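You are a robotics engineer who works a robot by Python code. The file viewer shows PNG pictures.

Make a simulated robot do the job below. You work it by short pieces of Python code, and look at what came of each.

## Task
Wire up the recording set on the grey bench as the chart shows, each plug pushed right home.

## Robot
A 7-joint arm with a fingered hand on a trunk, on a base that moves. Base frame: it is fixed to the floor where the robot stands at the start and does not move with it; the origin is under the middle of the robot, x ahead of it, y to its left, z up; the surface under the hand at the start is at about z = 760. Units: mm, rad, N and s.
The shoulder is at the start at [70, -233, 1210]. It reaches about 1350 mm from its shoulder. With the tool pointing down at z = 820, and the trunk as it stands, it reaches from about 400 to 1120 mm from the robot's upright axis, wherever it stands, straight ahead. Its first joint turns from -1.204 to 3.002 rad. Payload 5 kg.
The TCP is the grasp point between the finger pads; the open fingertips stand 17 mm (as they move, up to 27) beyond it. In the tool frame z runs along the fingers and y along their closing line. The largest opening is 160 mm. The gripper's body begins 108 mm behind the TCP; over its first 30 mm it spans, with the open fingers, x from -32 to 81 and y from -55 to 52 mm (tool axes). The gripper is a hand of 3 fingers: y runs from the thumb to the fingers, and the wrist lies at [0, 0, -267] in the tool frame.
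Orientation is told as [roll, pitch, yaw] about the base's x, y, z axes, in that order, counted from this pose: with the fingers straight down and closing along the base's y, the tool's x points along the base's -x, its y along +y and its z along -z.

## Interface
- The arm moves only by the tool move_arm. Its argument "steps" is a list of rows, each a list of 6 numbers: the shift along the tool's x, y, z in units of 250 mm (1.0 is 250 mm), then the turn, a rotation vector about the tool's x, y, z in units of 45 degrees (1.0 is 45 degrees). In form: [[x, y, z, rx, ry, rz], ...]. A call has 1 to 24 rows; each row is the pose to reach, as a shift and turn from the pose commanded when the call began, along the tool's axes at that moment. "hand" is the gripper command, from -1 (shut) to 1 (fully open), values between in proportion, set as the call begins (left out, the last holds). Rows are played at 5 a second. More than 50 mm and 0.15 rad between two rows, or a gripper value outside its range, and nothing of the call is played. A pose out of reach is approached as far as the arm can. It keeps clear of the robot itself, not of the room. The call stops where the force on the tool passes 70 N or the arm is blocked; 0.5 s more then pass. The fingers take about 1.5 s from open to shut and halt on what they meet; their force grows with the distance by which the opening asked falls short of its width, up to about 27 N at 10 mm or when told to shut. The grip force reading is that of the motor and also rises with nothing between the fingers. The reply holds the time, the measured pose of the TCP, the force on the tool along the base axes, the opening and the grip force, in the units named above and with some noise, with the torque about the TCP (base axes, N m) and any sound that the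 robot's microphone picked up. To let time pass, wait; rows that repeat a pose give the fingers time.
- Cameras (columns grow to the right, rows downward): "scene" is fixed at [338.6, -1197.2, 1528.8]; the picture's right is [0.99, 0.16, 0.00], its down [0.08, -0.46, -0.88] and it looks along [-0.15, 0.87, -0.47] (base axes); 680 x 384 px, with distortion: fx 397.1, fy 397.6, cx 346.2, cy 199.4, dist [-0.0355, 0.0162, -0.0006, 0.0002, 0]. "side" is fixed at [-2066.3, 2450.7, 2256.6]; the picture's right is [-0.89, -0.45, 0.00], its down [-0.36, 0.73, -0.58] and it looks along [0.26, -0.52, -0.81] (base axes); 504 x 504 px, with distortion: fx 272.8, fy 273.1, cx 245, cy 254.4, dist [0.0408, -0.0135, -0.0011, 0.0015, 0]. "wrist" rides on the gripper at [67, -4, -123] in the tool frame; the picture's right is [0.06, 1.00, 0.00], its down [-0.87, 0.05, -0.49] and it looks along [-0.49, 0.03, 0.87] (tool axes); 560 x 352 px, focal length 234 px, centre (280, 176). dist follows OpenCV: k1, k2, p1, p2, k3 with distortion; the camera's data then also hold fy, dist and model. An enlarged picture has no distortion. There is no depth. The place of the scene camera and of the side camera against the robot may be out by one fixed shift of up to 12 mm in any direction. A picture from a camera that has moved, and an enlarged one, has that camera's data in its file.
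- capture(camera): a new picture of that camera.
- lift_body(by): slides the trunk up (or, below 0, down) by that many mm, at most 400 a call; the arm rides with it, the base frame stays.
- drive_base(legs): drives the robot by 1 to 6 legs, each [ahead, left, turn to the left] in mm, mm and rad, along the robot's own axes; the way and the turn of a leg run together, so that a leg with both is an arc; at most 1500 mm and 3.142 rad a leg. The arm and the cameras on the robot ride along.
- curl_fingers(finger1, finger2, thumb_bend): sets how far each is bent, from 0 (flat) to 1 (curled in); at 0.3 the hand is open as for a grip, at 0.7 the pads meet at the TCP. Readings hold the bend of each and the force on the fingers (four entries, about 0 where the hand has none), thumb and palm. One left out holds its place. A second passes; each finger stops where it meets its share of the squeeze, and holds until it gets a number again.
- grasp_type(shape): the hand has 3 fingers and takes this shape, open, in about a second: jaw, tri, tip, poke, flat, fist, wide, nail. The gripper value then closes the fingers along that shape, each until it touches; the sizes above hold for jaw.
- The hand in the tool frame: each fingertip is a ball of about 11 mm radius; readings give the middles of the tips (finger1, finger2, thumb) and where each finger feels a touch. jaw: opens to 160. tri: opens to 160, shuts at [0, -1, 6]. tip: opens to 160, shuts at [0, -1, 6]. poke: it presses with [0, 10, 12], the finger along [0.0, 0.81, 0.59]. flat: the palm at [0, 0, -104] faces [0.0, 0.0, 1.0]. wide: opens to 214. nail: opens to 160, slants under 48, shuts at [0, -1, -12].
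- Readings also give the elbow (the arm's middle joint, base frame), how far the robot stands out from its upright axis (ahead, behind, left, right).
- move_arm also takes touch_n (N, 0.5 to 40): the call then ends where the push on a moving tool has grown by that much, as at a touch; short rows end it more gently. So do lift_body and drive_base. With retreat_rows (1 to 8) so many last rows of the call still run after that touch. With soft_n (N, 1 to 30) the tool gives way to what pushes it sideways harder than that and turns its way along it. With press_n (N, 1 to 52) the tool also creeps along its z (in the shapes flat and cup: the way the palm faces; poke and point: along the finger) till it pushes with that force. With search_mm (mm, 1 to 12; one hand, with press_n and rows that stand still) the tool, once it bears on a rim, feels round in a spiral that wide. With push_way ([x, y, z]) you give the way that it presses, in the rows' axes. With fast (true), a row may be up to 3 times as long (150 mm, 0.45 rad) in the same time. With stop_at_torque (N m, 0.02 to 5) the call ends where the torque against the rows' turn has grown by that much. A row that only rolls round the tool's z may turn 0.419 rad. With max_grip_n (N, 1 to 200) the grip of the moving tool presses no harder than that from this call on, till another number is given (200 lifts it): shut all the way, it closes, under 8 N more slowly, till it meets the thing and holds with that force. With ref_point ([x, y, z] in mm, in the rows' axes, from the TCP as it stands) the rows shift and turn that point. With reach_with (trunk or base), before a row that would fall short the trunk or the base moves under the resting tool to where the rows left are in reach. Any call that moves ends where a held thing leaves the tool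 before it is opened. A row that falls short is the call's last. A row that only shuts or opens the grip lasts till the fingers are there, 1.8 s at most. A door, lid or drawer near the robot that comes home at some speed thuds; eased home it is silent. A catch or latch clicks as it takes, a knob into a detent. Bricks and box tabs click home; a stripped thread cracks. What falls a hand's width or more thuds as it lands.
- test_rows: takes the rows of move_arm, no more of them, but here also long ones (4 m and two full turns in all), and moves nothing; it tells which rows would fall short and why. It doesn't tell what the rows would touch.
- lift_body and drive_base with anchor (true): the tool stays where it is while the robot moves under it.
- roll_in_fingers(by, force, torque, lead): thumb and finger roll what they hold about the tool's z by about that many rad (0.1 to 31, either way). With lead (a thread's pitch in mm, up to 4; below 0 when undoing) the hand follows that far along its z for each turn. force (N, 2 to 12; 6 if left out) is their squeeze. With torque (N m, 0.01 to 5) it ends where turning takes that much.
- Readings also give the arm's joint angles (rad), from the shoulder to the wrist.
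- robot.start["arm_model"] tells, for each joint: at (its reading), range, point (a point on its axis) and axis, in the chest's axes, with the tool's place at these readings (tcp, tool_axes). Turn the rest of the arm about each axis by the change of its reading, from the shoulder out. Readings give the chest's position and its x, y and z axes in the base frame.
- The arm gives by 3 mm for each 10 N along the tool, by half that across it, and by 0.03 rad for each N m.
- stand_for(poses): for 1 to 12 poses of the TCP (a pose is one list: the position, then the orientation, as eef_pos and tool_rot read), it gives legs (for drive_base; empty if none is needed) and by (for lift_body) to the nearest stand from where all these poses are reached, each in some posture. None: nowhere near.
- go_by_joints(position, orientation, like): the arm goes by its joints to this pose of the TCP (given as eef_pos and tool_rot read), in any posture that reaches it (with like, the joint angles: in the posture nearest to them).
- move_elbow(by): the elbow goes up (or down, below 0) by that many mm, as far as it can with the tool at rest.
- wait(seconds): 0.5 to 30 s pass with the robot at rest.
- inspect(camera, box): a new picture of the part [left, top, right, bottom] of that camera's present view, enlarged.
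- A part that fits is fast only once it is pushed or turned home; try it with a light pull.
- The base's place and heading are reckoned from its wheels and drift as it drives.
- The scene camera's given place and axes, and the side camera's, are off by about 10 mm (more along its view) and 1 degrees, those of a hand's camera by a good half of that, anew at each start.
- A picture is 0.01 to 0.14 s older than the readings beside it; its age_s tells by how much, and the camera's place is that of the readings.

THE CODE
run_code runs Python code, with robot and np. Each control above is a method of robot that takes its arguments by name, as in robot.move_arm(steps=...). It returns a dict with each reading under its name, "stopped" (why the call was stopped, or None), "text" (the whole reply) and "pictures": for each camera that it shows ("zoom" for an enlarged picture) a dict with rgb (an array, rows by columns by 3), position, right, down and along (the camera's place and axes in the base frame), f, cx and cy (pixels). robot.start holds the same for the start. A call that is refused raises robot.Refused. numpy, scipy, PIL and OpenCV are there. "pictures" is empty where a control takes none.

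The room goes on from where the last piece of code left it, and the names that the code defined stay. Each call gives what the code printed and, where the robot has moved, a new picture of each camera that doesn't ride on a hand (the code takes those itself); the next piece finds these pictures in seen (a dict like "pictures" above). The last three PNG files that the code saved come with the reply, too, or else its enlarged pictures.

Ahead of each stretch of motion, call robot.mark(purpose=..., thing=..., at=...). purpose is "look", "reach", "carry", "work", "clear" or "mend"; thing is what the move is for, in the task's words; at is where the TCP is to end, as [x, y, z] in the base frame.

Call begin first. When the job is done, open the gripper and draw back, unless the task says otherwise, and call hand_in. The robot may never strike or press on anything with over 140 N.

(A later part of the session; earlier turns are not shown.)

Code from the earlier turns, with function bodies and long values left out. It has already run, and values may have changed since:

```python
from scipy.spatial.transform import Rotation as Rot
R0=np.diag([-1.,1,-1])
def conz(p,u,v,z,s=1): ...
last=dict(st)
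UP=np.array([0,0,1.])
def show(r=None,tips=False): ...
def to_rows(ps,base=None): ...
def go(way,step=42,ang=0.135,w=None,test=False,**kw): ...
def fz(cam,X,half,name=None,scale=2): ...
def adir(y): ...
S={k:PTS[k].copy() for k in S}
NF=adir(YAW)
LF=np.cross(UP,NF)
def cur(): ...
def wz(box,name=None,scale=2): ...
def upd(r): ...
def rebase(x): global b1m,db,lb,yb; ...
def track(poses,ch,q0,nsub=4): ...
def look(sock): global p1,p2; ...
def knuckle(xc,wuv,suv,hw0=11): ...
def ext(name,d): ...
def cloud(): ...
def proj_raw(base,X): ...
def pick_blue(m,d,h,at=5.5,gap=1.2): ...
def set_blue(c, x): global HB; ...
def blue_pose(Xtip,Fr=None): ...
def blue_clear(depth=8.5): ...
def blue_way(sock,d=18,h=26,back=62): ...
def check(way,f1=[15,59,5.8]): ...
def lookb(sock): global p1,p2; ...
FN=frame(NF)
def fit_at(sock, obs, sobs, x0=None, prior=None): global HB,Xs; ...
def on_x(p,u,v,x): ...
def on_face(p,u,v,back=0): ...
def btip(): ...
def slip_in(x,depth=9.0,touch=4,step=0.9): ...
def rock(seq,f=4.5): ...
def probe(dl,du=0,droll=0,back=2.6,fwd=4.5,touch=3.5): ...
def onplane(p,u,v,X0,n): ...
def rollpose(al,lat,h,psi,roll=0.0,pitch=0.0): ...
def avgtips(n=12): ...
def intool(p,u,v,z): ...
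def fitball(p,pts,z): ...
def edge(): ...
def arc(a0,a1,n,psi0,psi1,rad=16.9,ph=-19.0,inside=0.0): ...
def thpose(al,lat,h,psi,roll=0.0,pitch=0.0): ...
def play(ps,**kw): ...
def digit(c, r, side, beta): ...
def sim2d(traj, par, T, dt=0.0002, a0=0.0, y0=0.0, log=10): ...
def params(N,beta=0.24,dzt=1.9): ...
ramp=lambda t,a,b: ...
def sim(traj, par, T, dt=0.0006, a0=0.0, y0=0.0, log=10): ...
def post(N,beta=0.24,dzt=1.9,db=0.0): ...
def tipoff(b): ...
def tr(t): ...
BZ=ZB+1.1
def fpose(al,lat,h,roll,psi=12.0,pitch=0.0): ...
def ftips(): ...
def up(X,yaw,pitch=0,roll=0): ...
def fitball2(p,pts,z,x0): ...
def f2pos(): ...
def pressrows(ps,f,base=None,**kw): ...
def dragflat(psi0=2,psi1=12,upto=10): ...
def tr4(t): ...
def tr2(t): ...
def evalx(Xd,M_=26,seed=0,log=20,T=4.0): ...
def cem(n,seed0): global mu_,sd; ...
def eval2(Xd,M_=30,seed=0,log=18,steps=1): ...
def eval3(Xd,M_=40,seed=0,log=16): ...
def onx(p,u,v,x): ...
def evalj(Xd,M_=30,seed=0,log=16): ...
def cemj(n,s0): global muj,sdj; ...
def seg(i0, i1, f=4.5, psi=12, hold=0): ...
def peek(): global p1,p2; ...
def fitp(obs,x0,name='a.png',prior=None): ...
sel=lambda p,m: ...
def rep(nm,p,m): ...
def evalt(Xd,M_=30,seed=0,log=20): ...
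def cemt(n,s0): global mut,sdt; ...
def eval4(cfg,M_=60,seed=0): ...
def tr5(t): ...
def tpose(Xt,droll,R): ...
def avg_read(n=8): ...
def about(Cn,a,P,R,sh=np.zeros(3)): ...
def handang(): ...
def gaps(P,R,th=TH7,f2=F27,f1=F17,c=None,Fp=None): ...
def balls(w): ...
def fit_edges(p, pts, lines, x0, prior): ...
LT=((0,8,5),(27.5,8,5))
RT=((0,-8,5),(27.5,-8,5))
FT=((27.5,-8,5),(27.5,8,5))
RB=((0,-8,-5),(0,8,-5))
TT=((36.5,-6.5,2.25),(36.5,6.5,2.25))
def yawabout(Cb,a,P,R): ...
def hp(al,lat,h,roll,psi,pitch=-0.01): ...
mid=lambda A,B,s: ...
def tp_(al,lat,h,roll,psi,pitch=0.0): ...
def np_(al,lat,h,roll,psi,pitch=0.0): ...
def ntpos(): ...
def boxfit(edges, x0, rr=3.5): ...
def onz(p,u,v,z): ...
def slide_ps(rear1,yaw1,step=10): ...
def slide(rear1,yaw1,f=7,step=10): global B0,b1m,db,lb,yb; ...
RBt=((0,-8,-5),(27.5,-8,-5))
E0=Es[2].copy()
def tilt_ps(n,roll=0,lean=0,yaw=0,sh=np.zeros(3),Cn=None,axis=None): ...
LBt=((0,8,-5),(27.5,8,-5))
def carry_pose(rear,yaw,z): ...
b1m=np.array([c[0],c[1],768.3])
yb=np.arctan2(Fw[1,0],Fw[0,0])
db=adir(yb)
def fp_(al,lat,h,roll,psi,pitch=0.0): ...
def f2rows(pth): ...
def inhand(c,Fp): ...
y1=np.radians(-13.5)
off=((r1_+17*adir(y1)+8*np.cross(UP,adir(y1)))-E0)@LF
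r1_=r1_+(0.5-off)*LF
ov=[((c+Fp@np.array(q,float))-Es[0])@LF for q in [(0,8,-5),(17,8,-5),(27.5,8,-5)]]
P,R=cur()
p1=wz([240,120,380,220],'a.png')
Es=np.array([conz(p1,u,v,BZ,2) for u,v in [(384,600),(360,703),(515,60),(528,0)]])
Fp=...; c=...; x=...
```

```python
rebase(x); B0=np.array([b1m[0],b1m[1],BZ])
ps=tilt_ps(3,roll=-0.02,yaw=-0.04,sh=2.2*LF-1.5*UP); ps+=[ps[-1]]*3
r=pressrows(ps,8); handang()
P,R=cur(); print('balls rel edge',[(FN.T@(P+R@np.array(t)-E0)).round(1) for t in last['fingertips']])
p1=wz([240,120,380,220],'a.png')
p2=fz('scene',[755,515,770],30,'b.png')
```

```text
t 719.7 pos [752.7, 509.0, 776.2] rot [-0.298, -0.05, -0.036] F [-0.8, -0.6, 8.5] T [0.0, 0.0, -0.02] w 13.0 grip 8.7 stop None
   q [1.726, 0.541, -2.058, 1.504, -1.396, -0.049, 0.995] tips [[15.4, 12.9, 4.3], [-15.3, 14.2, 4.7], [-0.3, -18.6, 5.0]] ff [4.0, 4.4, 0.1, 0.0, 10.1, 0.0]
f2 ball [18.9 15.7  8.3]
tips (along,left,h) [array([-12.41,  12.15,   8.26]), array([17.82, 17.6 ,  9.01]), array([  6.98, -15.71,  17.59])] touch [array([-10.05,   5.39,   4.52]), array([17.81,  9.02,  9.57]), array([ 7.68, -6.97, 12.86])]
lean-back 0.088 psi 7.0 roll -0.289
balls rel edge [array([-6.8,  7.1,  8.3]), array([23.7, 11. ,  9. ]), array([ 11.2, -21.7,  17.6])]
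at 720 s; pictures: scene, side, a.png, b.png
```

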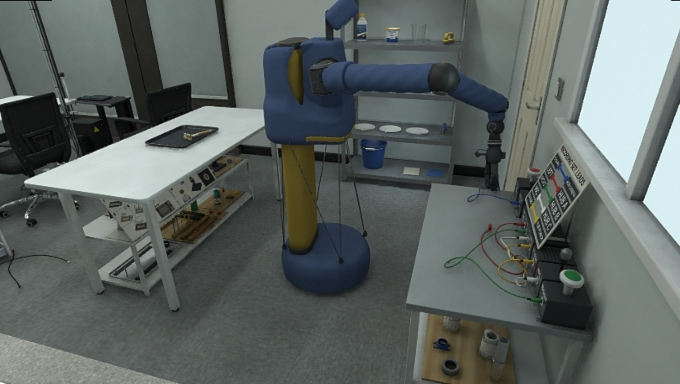

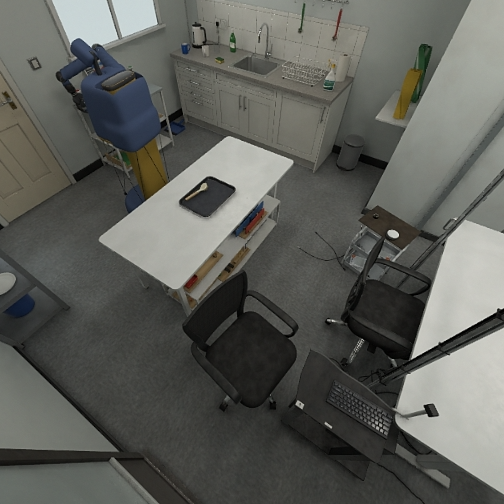

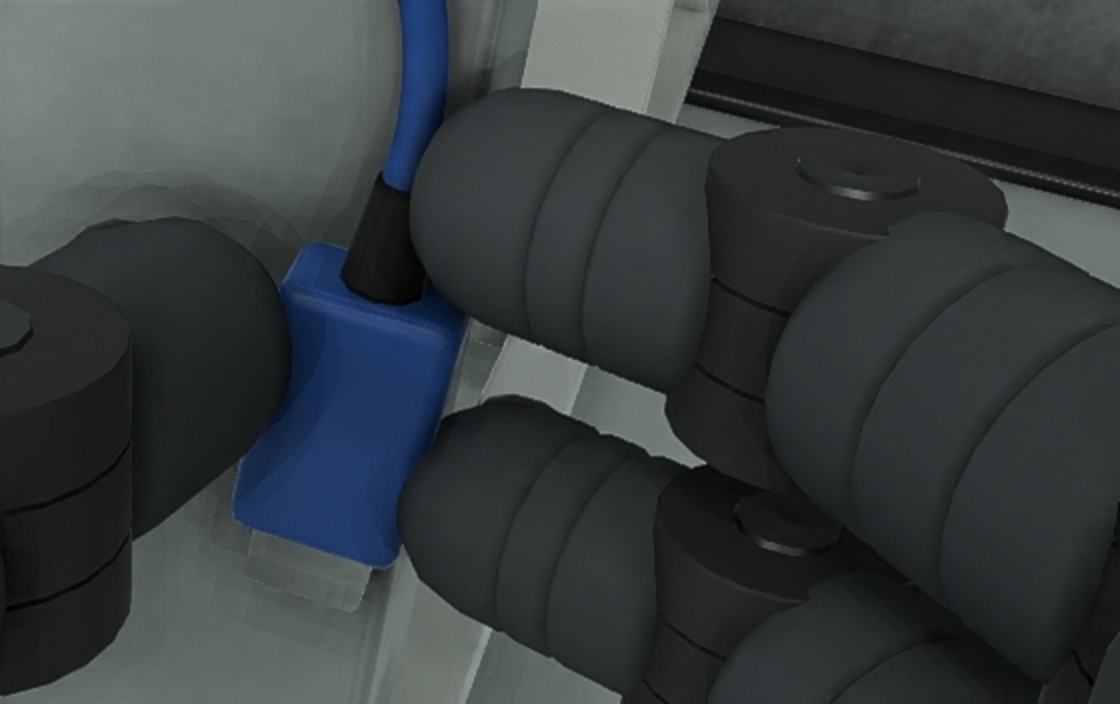

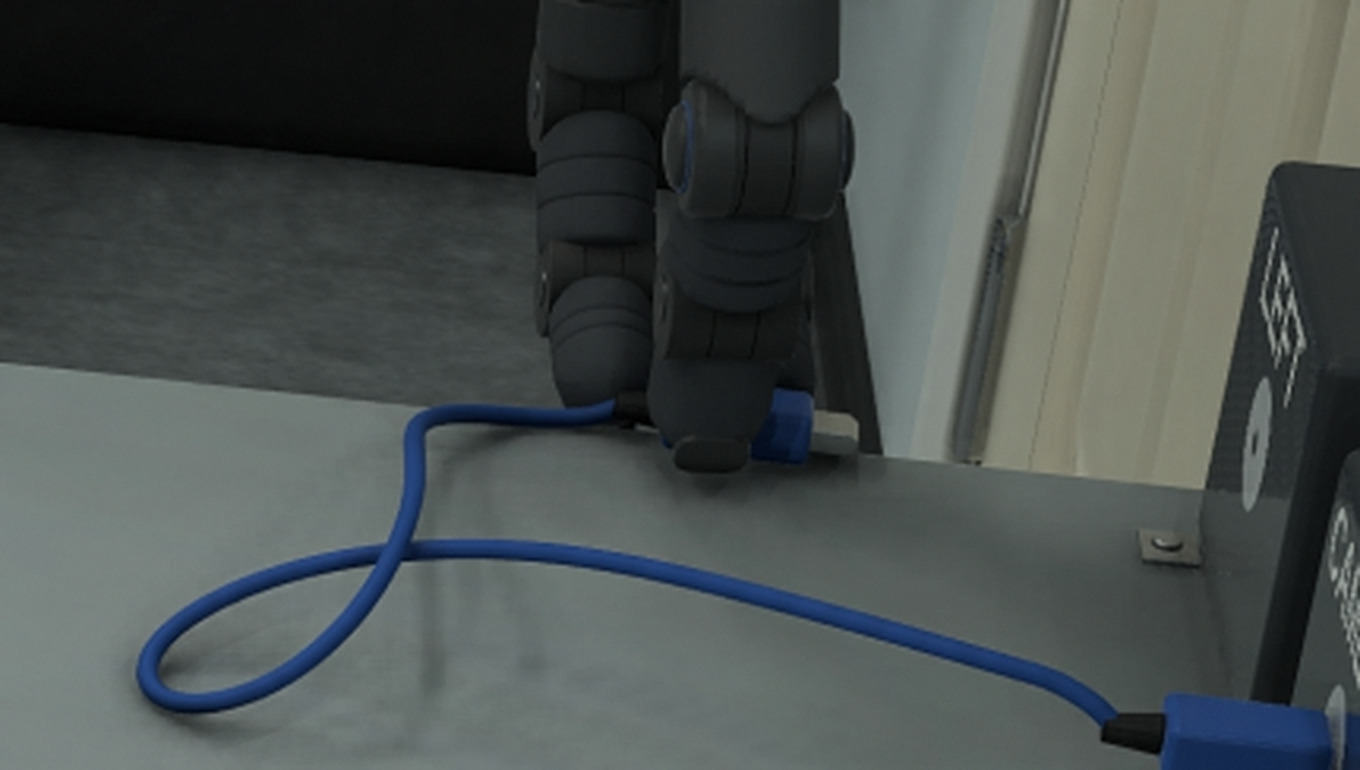

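```python
ps=tilt_ps(3,sh=2.0*LF-1.0*UP); ps+=[ps[-1]]*5
r=pressrows(ps,8,max_grip_n=3); handang()
P,R=cur(); print('balls rel edge',[(FN.T@(P+R@np.array(t)-E0)).round(1) for t in last['fingertips']])
p1=wz([240,120,380,220],'a.png')
p2=fz('scene',[755,515,770],30,'b.png')
```

```text
t 725.4 pos [752.3, 509.5, 774.8] rot [-0.298, -0.05, -0.038] F [0.3, -2.5, 6.3] T [-0.06, -0.02, -0.03] w 12.3 grip 3.0 stop None
   q [1.724, 0.538, -2.058, 1.504, -1.396, -0.052, 0.998] tips [[15.6, 13.7, 5.9], [-14.9, 14.2, 6.1], [0.3, -19.9, 4.1]] ff [1.3, 1.9, 0.1, 0.0, 7.1, 0.1]
f2 ball [18.1 16.9  6.9]
tips (along,left,h) [array([-13.45,  13.64,   5.03]), array([16.67, 18.35,  6.2 ]), array([  5.56, -15.55,  17.4 ])] touch [array([-10.45,   5.26,   3.31]), array([16.08,  9.6 ,  6.46]), array([ 5.46, -6.9 , 13.03])]
lean-back 0.088 psi 6.9 roll -0.290
balls rel edge [array([-7.7,  8.6,  5. ]), array([22.6, 11.8,  6.2]), array([  9.8, -21.5,  17.4])]
at 726 s; pictures: scene, side, a.png, b.png
```

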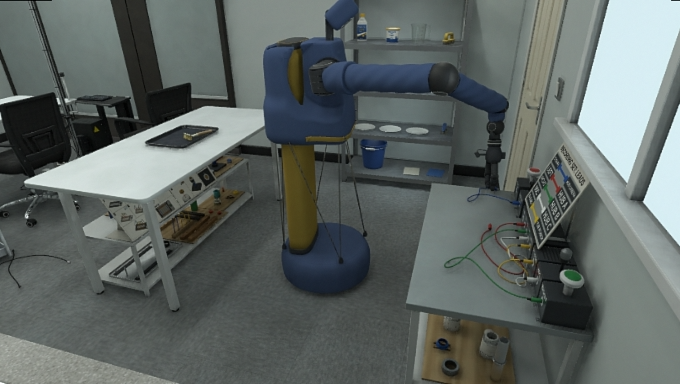

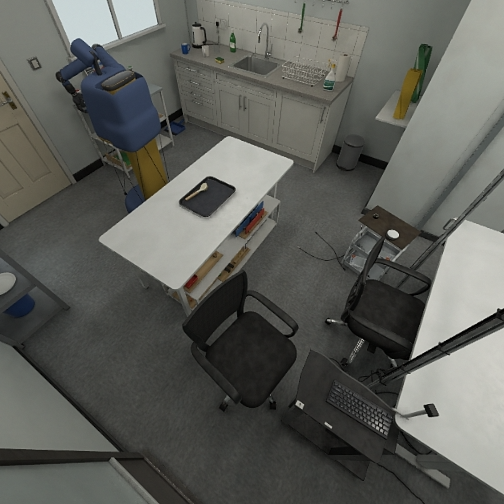

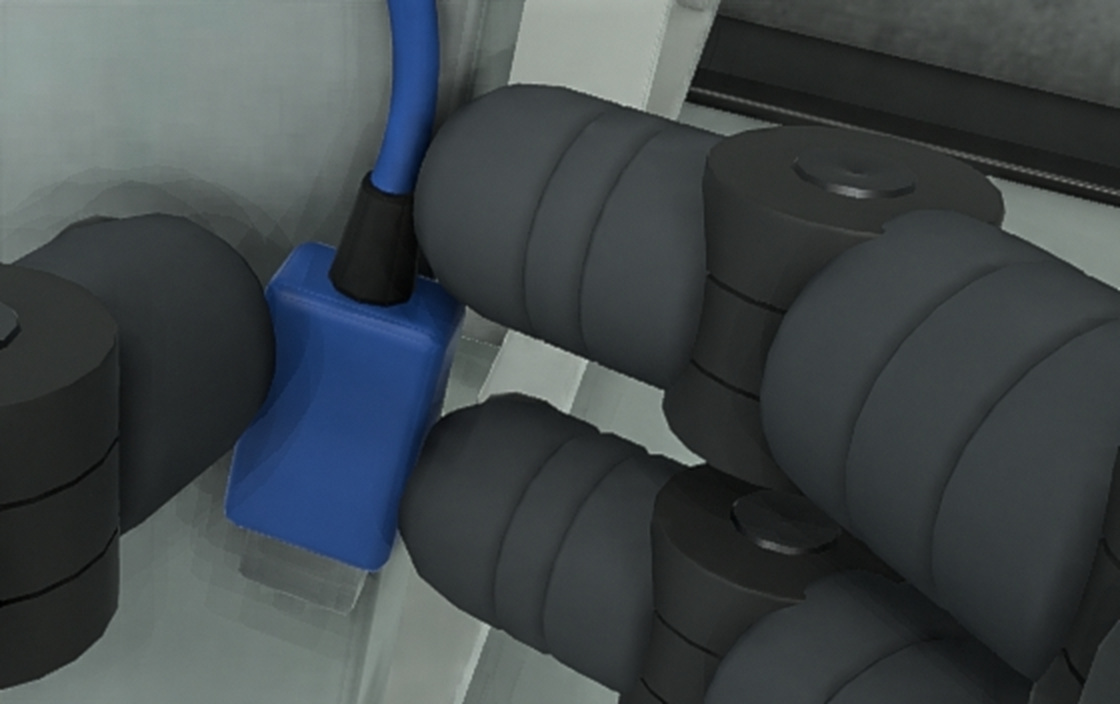

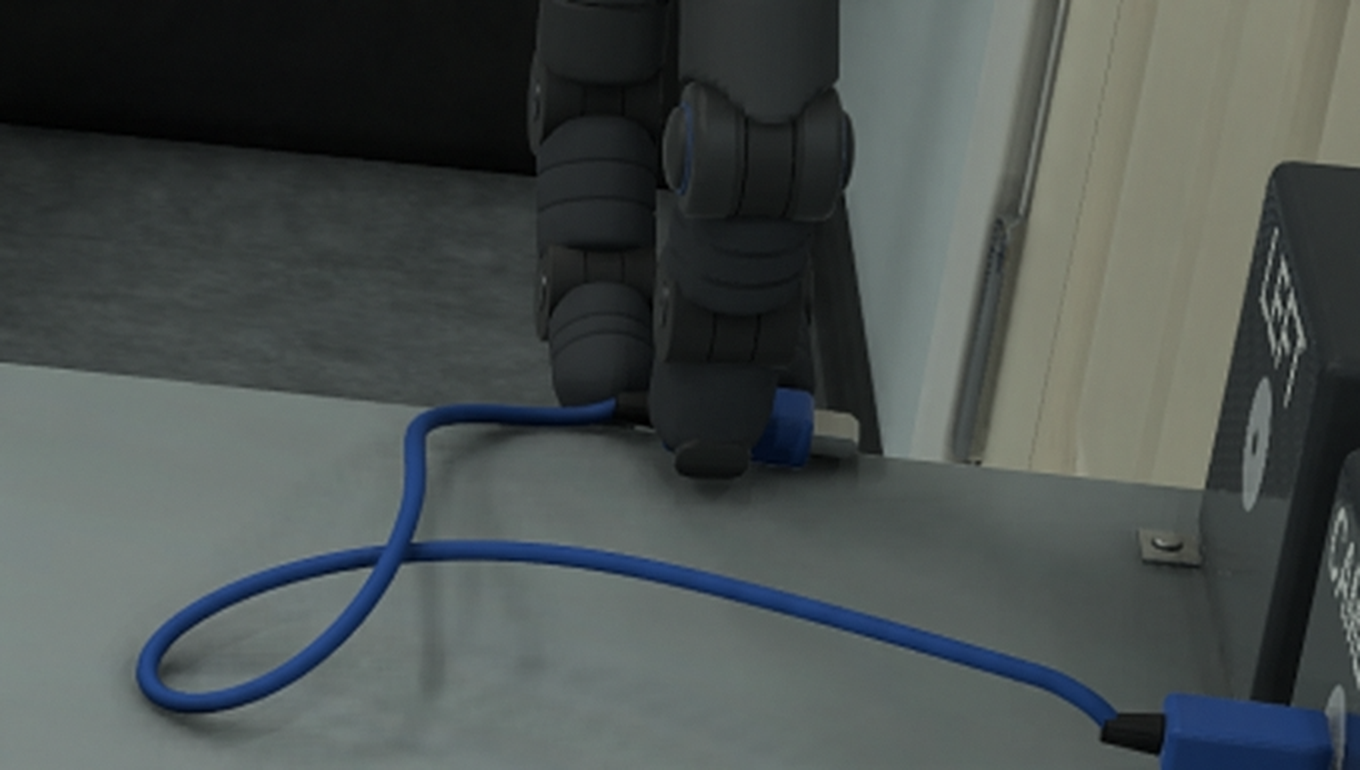

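```python
Es=np.array([conz(p1,u,v,BZ,2) for u,v in [(368,640),(360,703),(466,60),(476,0)]]); print([(e-E0)@LF for e in Es])
c,x,Fp=fit_edges(p1,[],[(236,524,*FT),(368,572,*FT),(229,485,*RT),(267,288,*RT),(315,241,*RB),(332,246,*RB),(450,291,*RB),(250,583,*TT),(342,613,*TT),(459,335,*LBt),(388,555,*LT),(290,300,(0,-8,5),(0,8,5)),(420,342,(0,-8,5),(0,8,5))],[0,1,-2,yb,0,0],{2:(-2.3,1.0),4:(0,.03),5:(0,0.1)})
for q in [(0,8,-5),(27.5,8,-5),(0,-8,-5),(27.5,-8,-5)]: print(q,FN.T@((c+Fp@np.array(q,float))-E0))
inhand(c,Fp)
P,R=cur(); print('plug rear in tool',R.T@(c-P))
```

```text
[np.float64(0.5341128060994008), np.float64(0.989200562127852), np.float64(-0.6510103343232544), np.float64(-0.7580182506110015)]
rear [ 0.6  1.3 -2.4] yaw,pitch,roll [-10.6   2.1   0.6] res [-0.4 -0.4  0.8  0.3 -0.2 -0.4  0.8  0.3 -0.5 -0.4 -0.7  0.6  0.1 -0.1  1.2  0.1]
(0, 8, -5) [5.92 3.69 0.63]
(27.5, 8, -5) [33.36  2.13 -0.36]
(0, -8, -5) [  5.01 -12.29   0.45]
(27.5, -8, -5) [ 32.45 -13.84  -0.54]
balls in plug frame [array([-14.1,  12.2,  -1.1]), array([15.9, 17.1,  1.1]), array([  4.7, -16.7,  12.2])] touch [array([-11. ,   3.8,  -2.7]), array([15.4,  8.4,  1.4]), array([ 4.7, -8.1,  7.8])]
plug rear in tool [ 3.44  0.21 10.16]
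at 726 s; pictures: a.png
```

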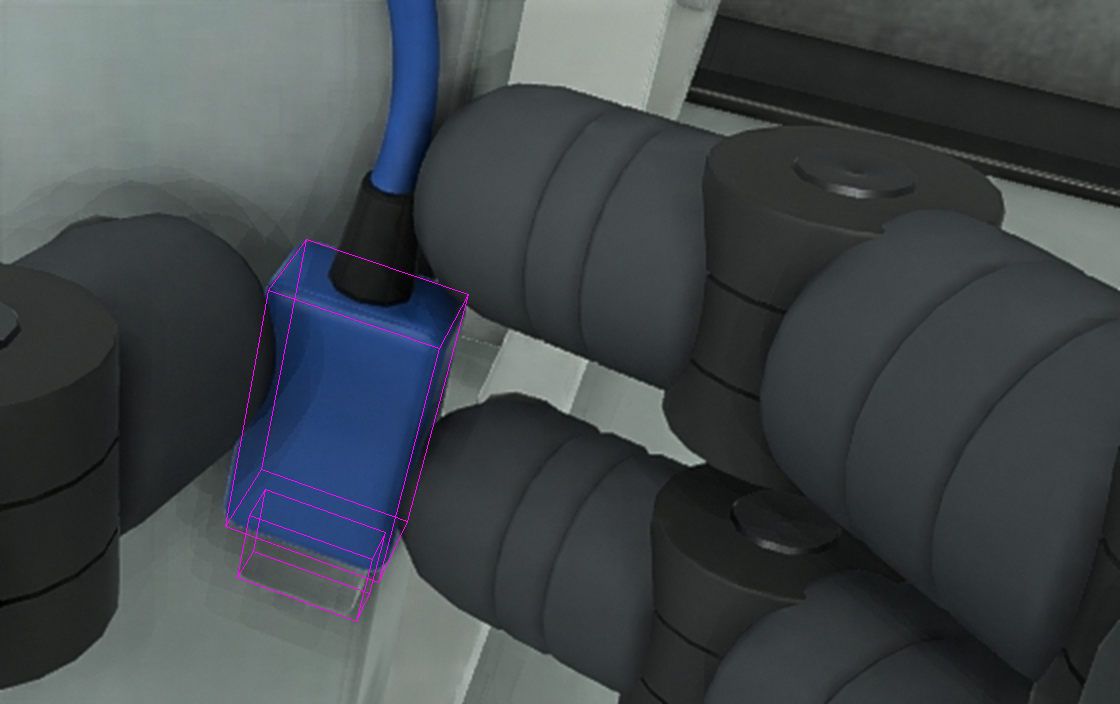

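```python
rebase(x); B0=np.array([b1m[0],b1m[1],BZ])
P,R=cur(); Cn=P+R@np.array(last['fingertips'][2]); ps=[]
for sh,ro,ya in [(0.5,-0.03,0),(1.6,-0.05,0.005),(3.4,-0.055,0.01),(5.2,-0.06,0.015),(7.0,-0.065,0.02),(7.0,-0.065,0.02)]:
    Q=(Rot.from_rotvec(UP*ya)*Rot.from_rotvec(db*ro)).as_matrix(); ps.append((Cn+Q@(P-Cn)+sh*LF,Q@R))
r=pressrows(ps,7); handang()
P,R=cur(); print('balls rel edge',[(FN.T@(P+R@np.array(t)-E0)).round(1) for t in last['fingertips']])
p1=wz([240,120,380,220],'a.png')
p2=fz('scene',[755,515,770],30,'b.png')
```

```text
t 730.8 pos [753.2, 516.4, 773.0] rot [-0.369, -0.045, -0.014] F [0.5, -2.8, 6.4] T [-0.05, 0.03, 0.0] w 12.1 grip 3.3 stop None
   q [1.721, 0.489, -2.077, 1.489, -1.436, -0.073, 1.009] tips [[15.1, 14.2, 6.0], [-15.4, 14.6, 6.4], [0.3, -19.9, 4.1]] ff [0.5, 1.8, 0.1, 0.0, 7.4, 0.1]
f2 ball [17.2 22.2  4.5]
tips (along,left,h) [array([-13.72,  18.44,   2.49]), array([16.29, 23.88,  3.31]), array([ 5.56, -9.79, 17.22])] touch [array([-12.51,   9.12,   4.83]), array([16.53, 15.14,  4.46]), array([ 5.72, -0.76, 12.78])]
lean-back 0.102 psi 8.3 roll -0.359
balls rel edge [array([-7. , 14.8,  2.5]), array([23.3, 18.6,  3.3]), array([ 10.6, -14.5,  17.2])]
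at 731 s; pictures: scene, side, a.png, b.png
```

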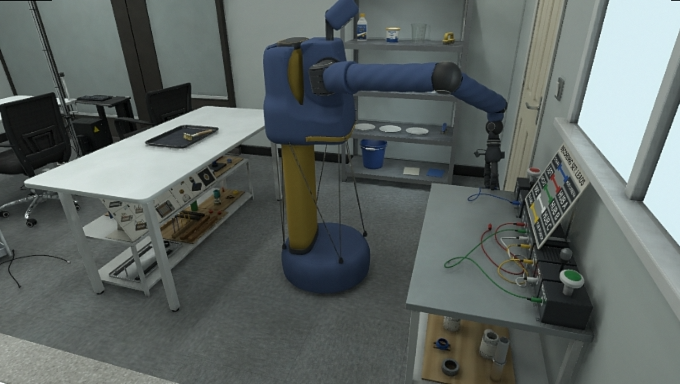

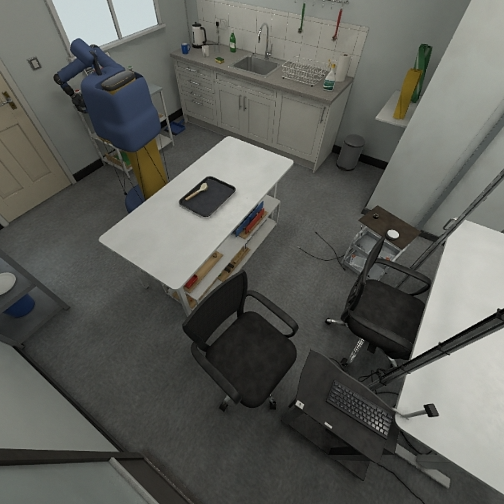

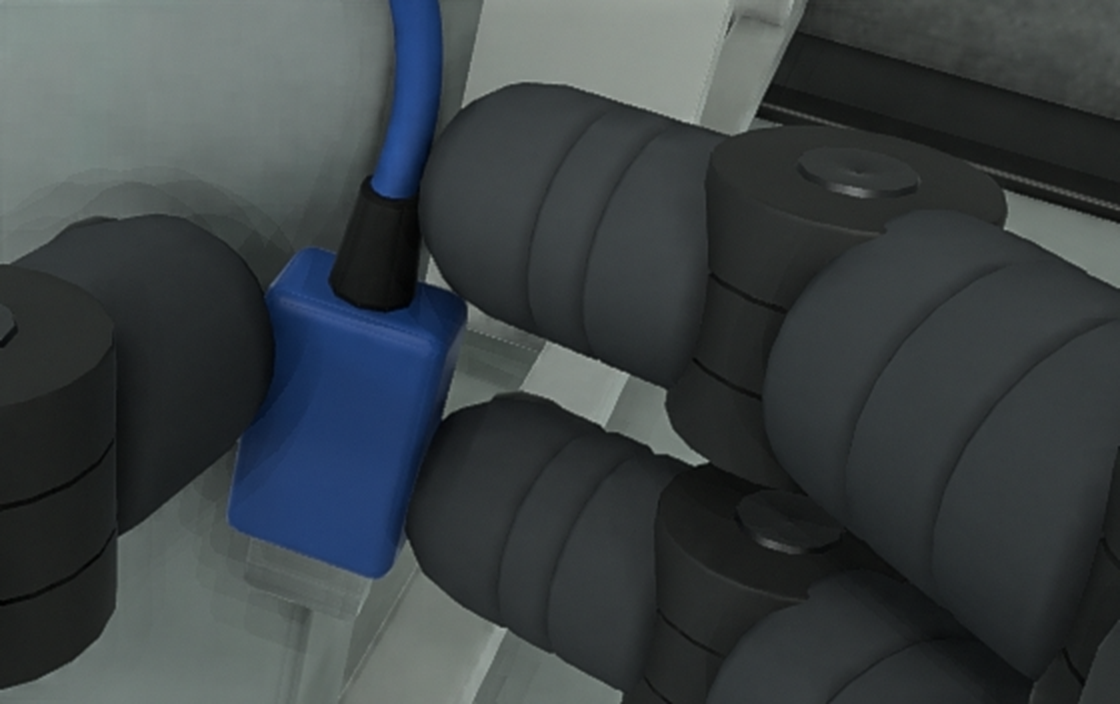

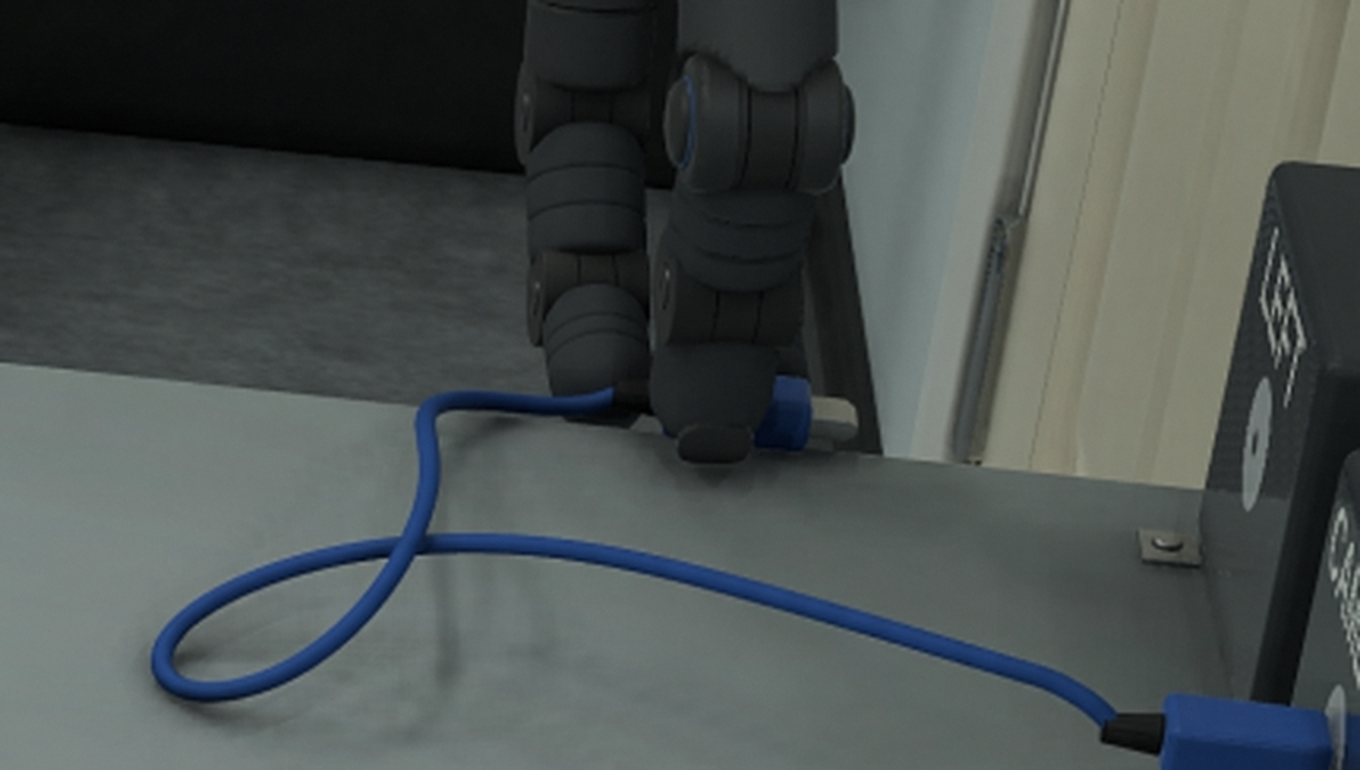

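```python
c,x,Fp=fit_edges(p1,[],[(240,531,*FT),(372,578,*FT),(232,490,*RT),(268,292,*RT),(315,248,*RB),(333,252,*RB),(452,292,*RB),(256,590,*TT),(346,619,*TT),(463,335,*LBt),(393,560,*LT),(290,305,(0,-8,5),(0,8,5)),(420,345,(0,-8,5),(0,8,5))],[0,6,-2,yb,0,-0.1],{2:(-2.5,1.0),4:(0,.03),5:(-0.1,0.2)})
for q in [(0,8,-5),(27.5,8,-5),(0,-8,-5),(27.5,-8,-5)]: print(q,FN.T@((c+Fp@np.array(q,float))-E0))
inhand(c,Fp)
P,R=cur(); print('plug rear in tool',R.T@(c-P))
```

```text
rear [-0.1  6.6 -2.6] yaw,pitch,roll [-9.   2.  -4.1] res [-0.5 -0.3  0.8  0.3  0.2 -0.1  0.3  0.1 -0.4 -0.5 -0.6  0.5  0.  -0.1  1.2  0.1]
(0, 8, -5) [ 5.93  9.83 -0.28]
(27.5, 8, -5) [33.4   9.04 -1.25]
(0, -8, -5) [ 5.51 -6.12  0.87]
(27.5, -8, -5) [32.99 -6.91 -0.1 ]
balls in plug frame [array([-13.2,  12.4,  -2.4]), array([16.9, 16.9, -0.2]), array([  4.8, -17.3,  10.9])] touch [array([-12.3,   2.9,  -0.7]), array([16.9,  8.1,  0.4]), array([ 5.3, -8. ,  7.1])]
plug rear in tool [3.61 0.31 8.93]
at 731 s; pictures: a.png
```

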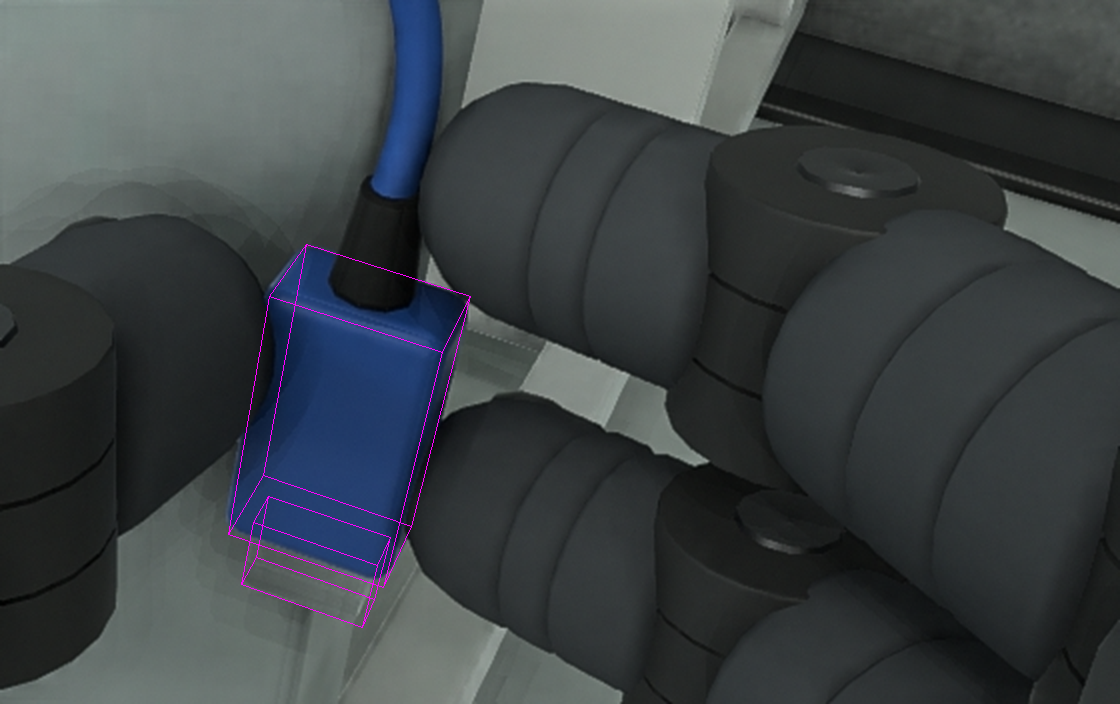

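```python
rebase(x); B0=np.array([b1m[0],b1m[1],BZ])
ps=tilt_ps(4,roll=-0.03,sh=-1.0*LF-2.0*UP,axis=NF); ps+=[ps[-1]]*2
r=pressrows(ps,8.5); handang()
P,R=cur(); print('balls rel edge',[(FN.T@(P+R@np.array(t)-E0)).round(1) for t in last['fingertips']])
p1=wz([240,120,380,220],'a.png')
p2=fz('scene',[755,515,770],30,'b.png')
```

```text
t 736.2 pos [752.9, 516.4, 769.4] rot [-0.391, -0.04, -0.013] F [0.6, 0.4, 6.3] T [-0.1, -0.01, 0.04] w 11.9 grip 3.2 stop None
   q [1.716, 0.473, -2.086, 1.477, -1.449, -0.08, 1.014] tips [[15.1, 14.2, 6.0], [-15.1, 15.9, 5.6], [-0.3, -18.5, 2.9]] ff [0.8, 2.4, 0.0, 0.1, 7.0, 0.1]
f2 ball [17.2 14.5  0.1]
tips (along,left,h) [array([-13.84,  11.59,  -1.78]), array([15.79, 17.64, -0.85]), array([  4.95, -15.01,  14.2 ])] touch [array([-12.61,   3.18,   3.04]), array([15.59,  9.16,  1.91]), array([  2.23, -12.6 ,   5.38])]
lean-back 0.092 psi 6.8 roll -0.384
balls rel edge [array([-7.6, 14.2, -1.8]), array([22.2, 19.4, -0.8]), array([ 10.4, -12.9,  14.2])]
at 737 s; pictures: scene, side, a.png, b.png
```

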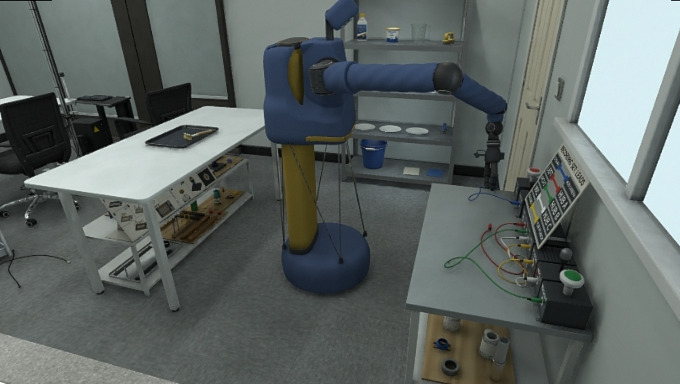

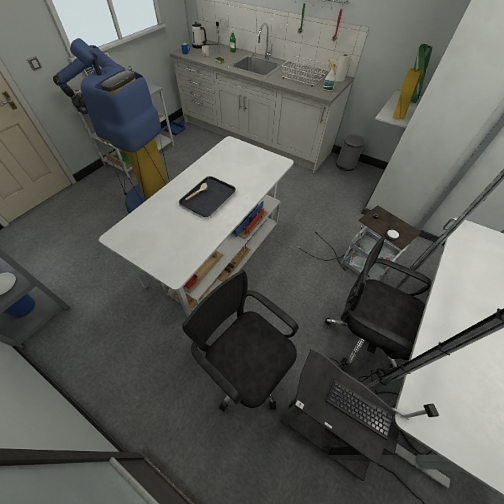

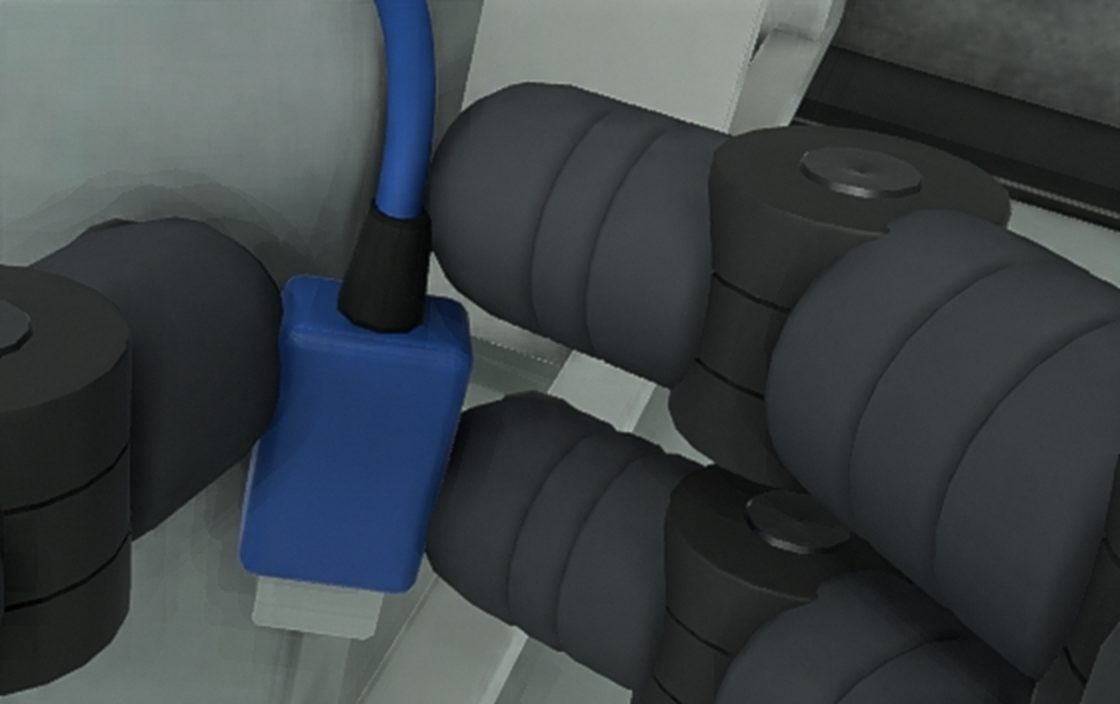

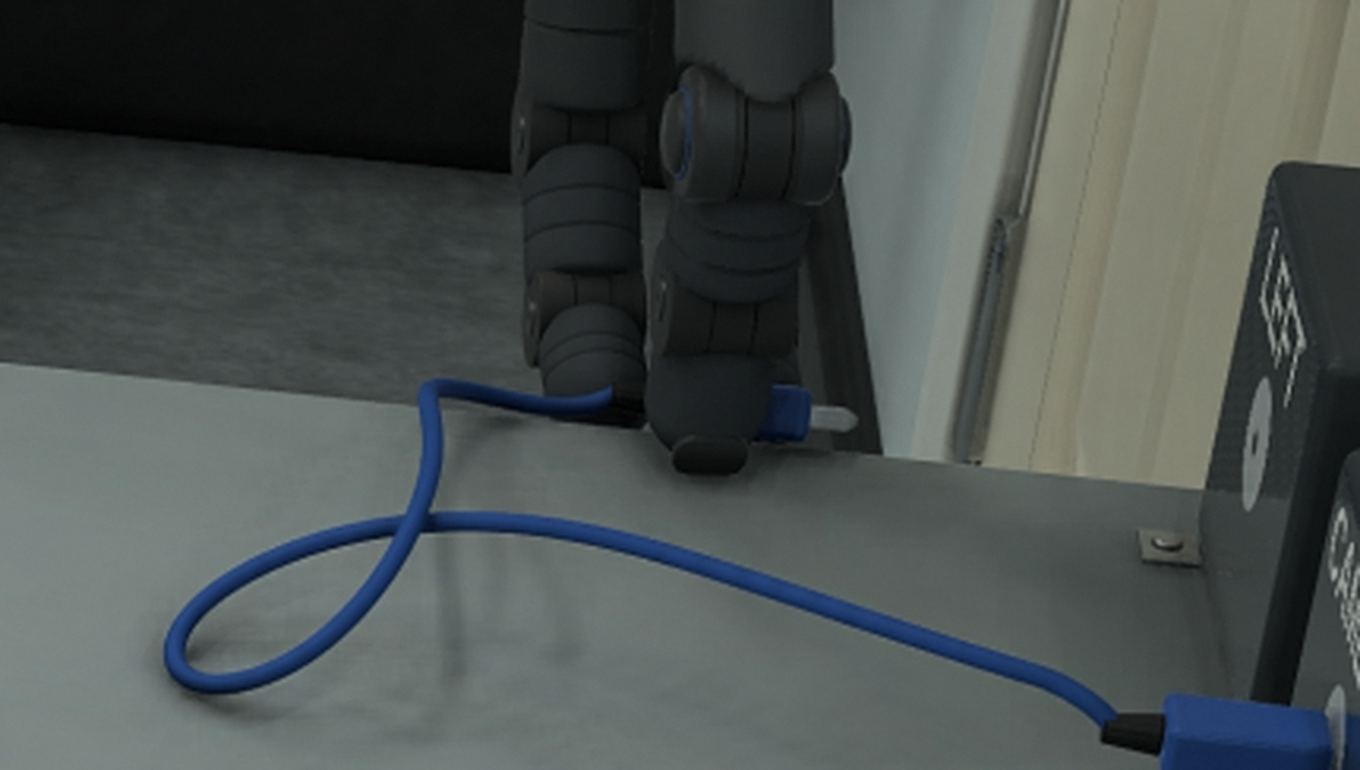

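```python
c,x,Fp=fit_edges(p1,[],[(252,571,*FT),(402,592,*FT),(243,530,*RT),(255,450,*RT),(280,335,*RT),(298,275,*RB),(333,280,*RB),(452,298,*RB),(264,625,*TT),(364,639,*TT),(469,375,*LT),(438,500,*LT),(416,575,*LT),(302,335,(0,-8,5),(0,8,5)),(443,353,(0,-8,5),(0,8,5))],[0,2,-3,yb,0,-0.35],{2:(-3.7,1.0),4:(0,.03),5:(-0.35,0.2)})
inhand(c,Fp)
P,R=cur(); HBn={'R':R.T@Fp,'tip':R.T@(c+36.5*Fp[:,0]-P)}; print(HBn['tip'],Rot.from_matrix(HBn['R']).as_euler('ZYX',degrees=True))
HB=HBn
Xc=S['hCAM']+FN@np.array([2.2,0.5,0.5]); pre=blue_pose(Xc-16*NF); print('pre',pre[0], Rot.from_matrix(pre[1]@R0.T).as_euler('xyz'))
robot.mark(purpose='carry',thing='blue plug to hub CAMERA',at=[float(v) for v in pre[0]])
r=upd(robot.move_arm(steps=to_rows([(P,R)]*3),hand=-1,max_grip_n=9)); show()
lowp=blue_pose([772,462,790])
way=[(P+[0,0,9],R),(P+[-3,-14,21],mid((P,R),lowp,0.35)[1]),lowp]
r=go(way,step=10,ang=0.07)
p1=wz([240,120,380,220],'a.png')
```

```text
rear [-0.9  1.  -3.6] yaw,pitch,roll [ -8.7   1.2 -21.7] res [-0.6 -0.7  1.   1.4  0.4  0.8  0.6  0.5 -0.2 -0.1 -1.  -1.2 -0.7  0.1 -0.7  0.1  0.7 -0.1]
balls in plug frame [array([-12.7,  12.2,  -2. ]), array([16.9, 17.1,  1.6]), array([  5.6, -18.6,   3.3])] touch [array([-11.7,   2.6,  -0.6]), array([16.6,  8.2,  1. ]), array([  3. , -13.1,  -4. ])]
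[-32.5   -3.13   9.45] [-173.99   -6.25 -179.64]
pre [759.07 186.78 808.15] [-0.02 -0.11 -0.02]
t 737.5 pos [752.9, 516.1, 769.4] rot [-0.397, -0.04, -0.011] F [0.0, 0.9, 7.6] T [-0.11, -0.02, 0.06] w 11.9 grip 8.8 stop None
   q [1.716, 0.471, -2.087, 1.477, -1.449, -0.08, 1.014] tips [[15.1, 14.2, 6.0], [-15.3, 14.6, 6.2], [-0.3, -18.5, 2.9]] ff [1.9, 4.7, 0.0, 0.1, 11.4, 0.0]
t 739.5 pos [737.1, 454.8, 792.1] rot [-0.017, -0.106, -0.026] F [0.7, 1.0, 0.2] T [-0.03, 0.01, 0.0] w 11.0 grip 8.8 stop None
   q [1.785, 0.794, -2.058, 1.634, -1.171, 0.03, 0.853] tips [[15.1, 14.2, 6.0], [-14.6, 16.2, 7.0], [0.3, -16.7, 4.0]] ff [2.3, 4.9, 0.0, 0.0, 8.0, 0.0]
at 740 s; pictures: scene, side, a.png
```

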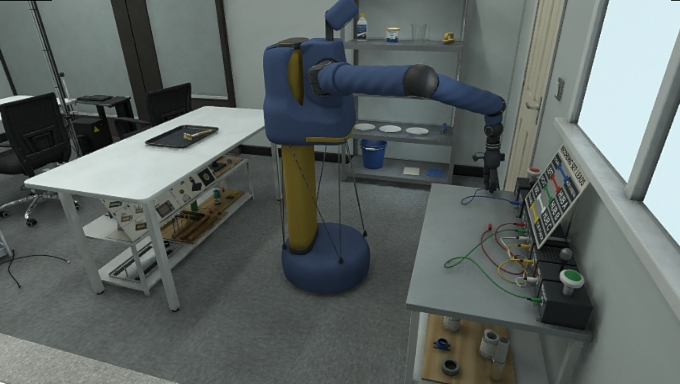

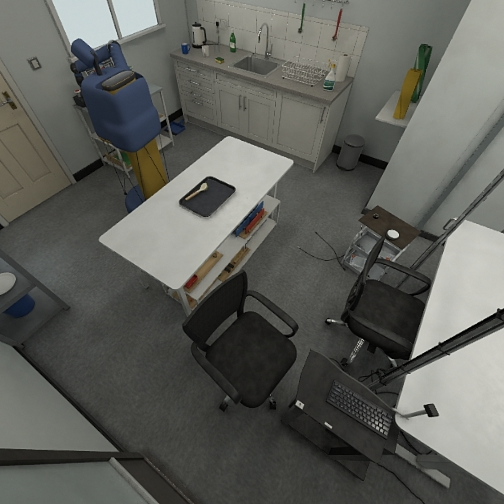

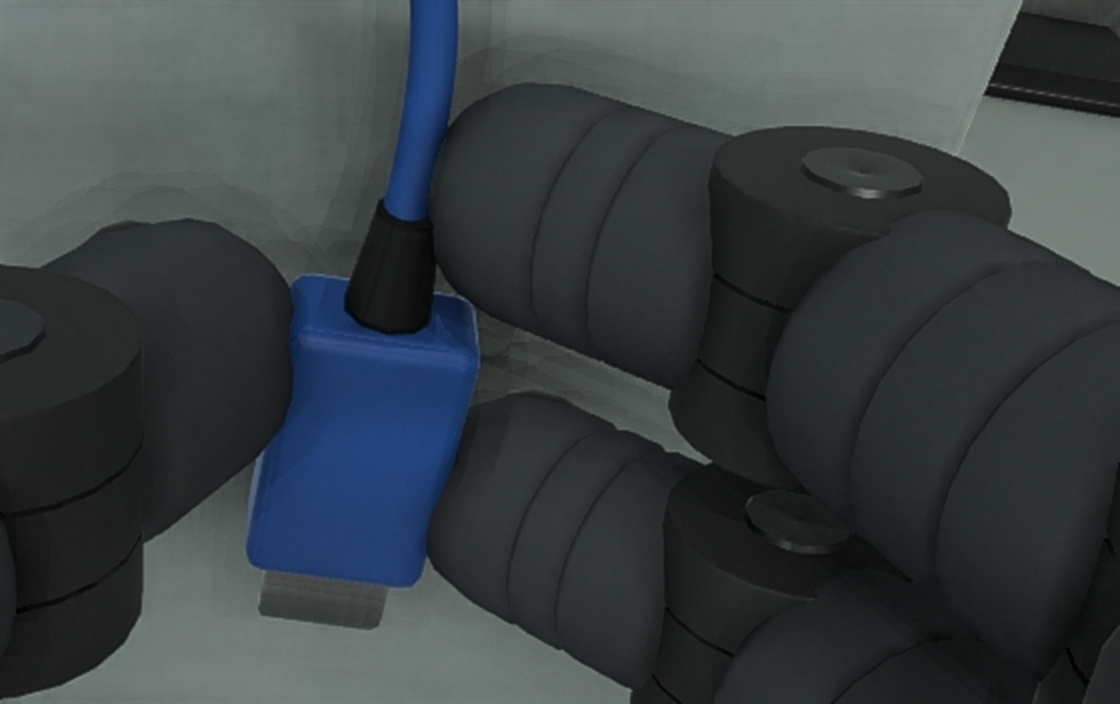

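```python
Rp=pre[1]
way=[(np.array([724,420,832.]),Rp),(np.array([716,360,850.]),Rp),(np.array([718,285,850.]),Rp),(np.array([734,215,830.]),Rp),(pre[0]-6*NF+[0,3,4],Rp),pre]
r=go(way,step=26,hand=-1,max_grip_n=14)
p1=wz([230,140,340,250],'a.png')
p2=fz('scene',Xc-15*NF,22,'b.png')
p3=fz('scene',[700,260,790],65,'c.png')
```

```text
t 742.6 pos [757.4, 175.6, 805.7] rot [-0.016, -0.104, -0.026] F [-0.3, 1.1, -1.4] T [0.0, 0.01, -0.03] w 10.5 grip 13.2 stop None
   q [1.824, 0.972, -2.14, 1.285, -1.166, 0.178, 0.353] tips [[15.1, 14.2, 6.0], [-14.6, 16.2, 7.0], [0.3, -16.7, 4.0]] ff [3.7, 7.1, 0.0, 0.0, 12.0, 0.0]
at 743 s; pictures: scene, side, a.png, b.png, c.png
```

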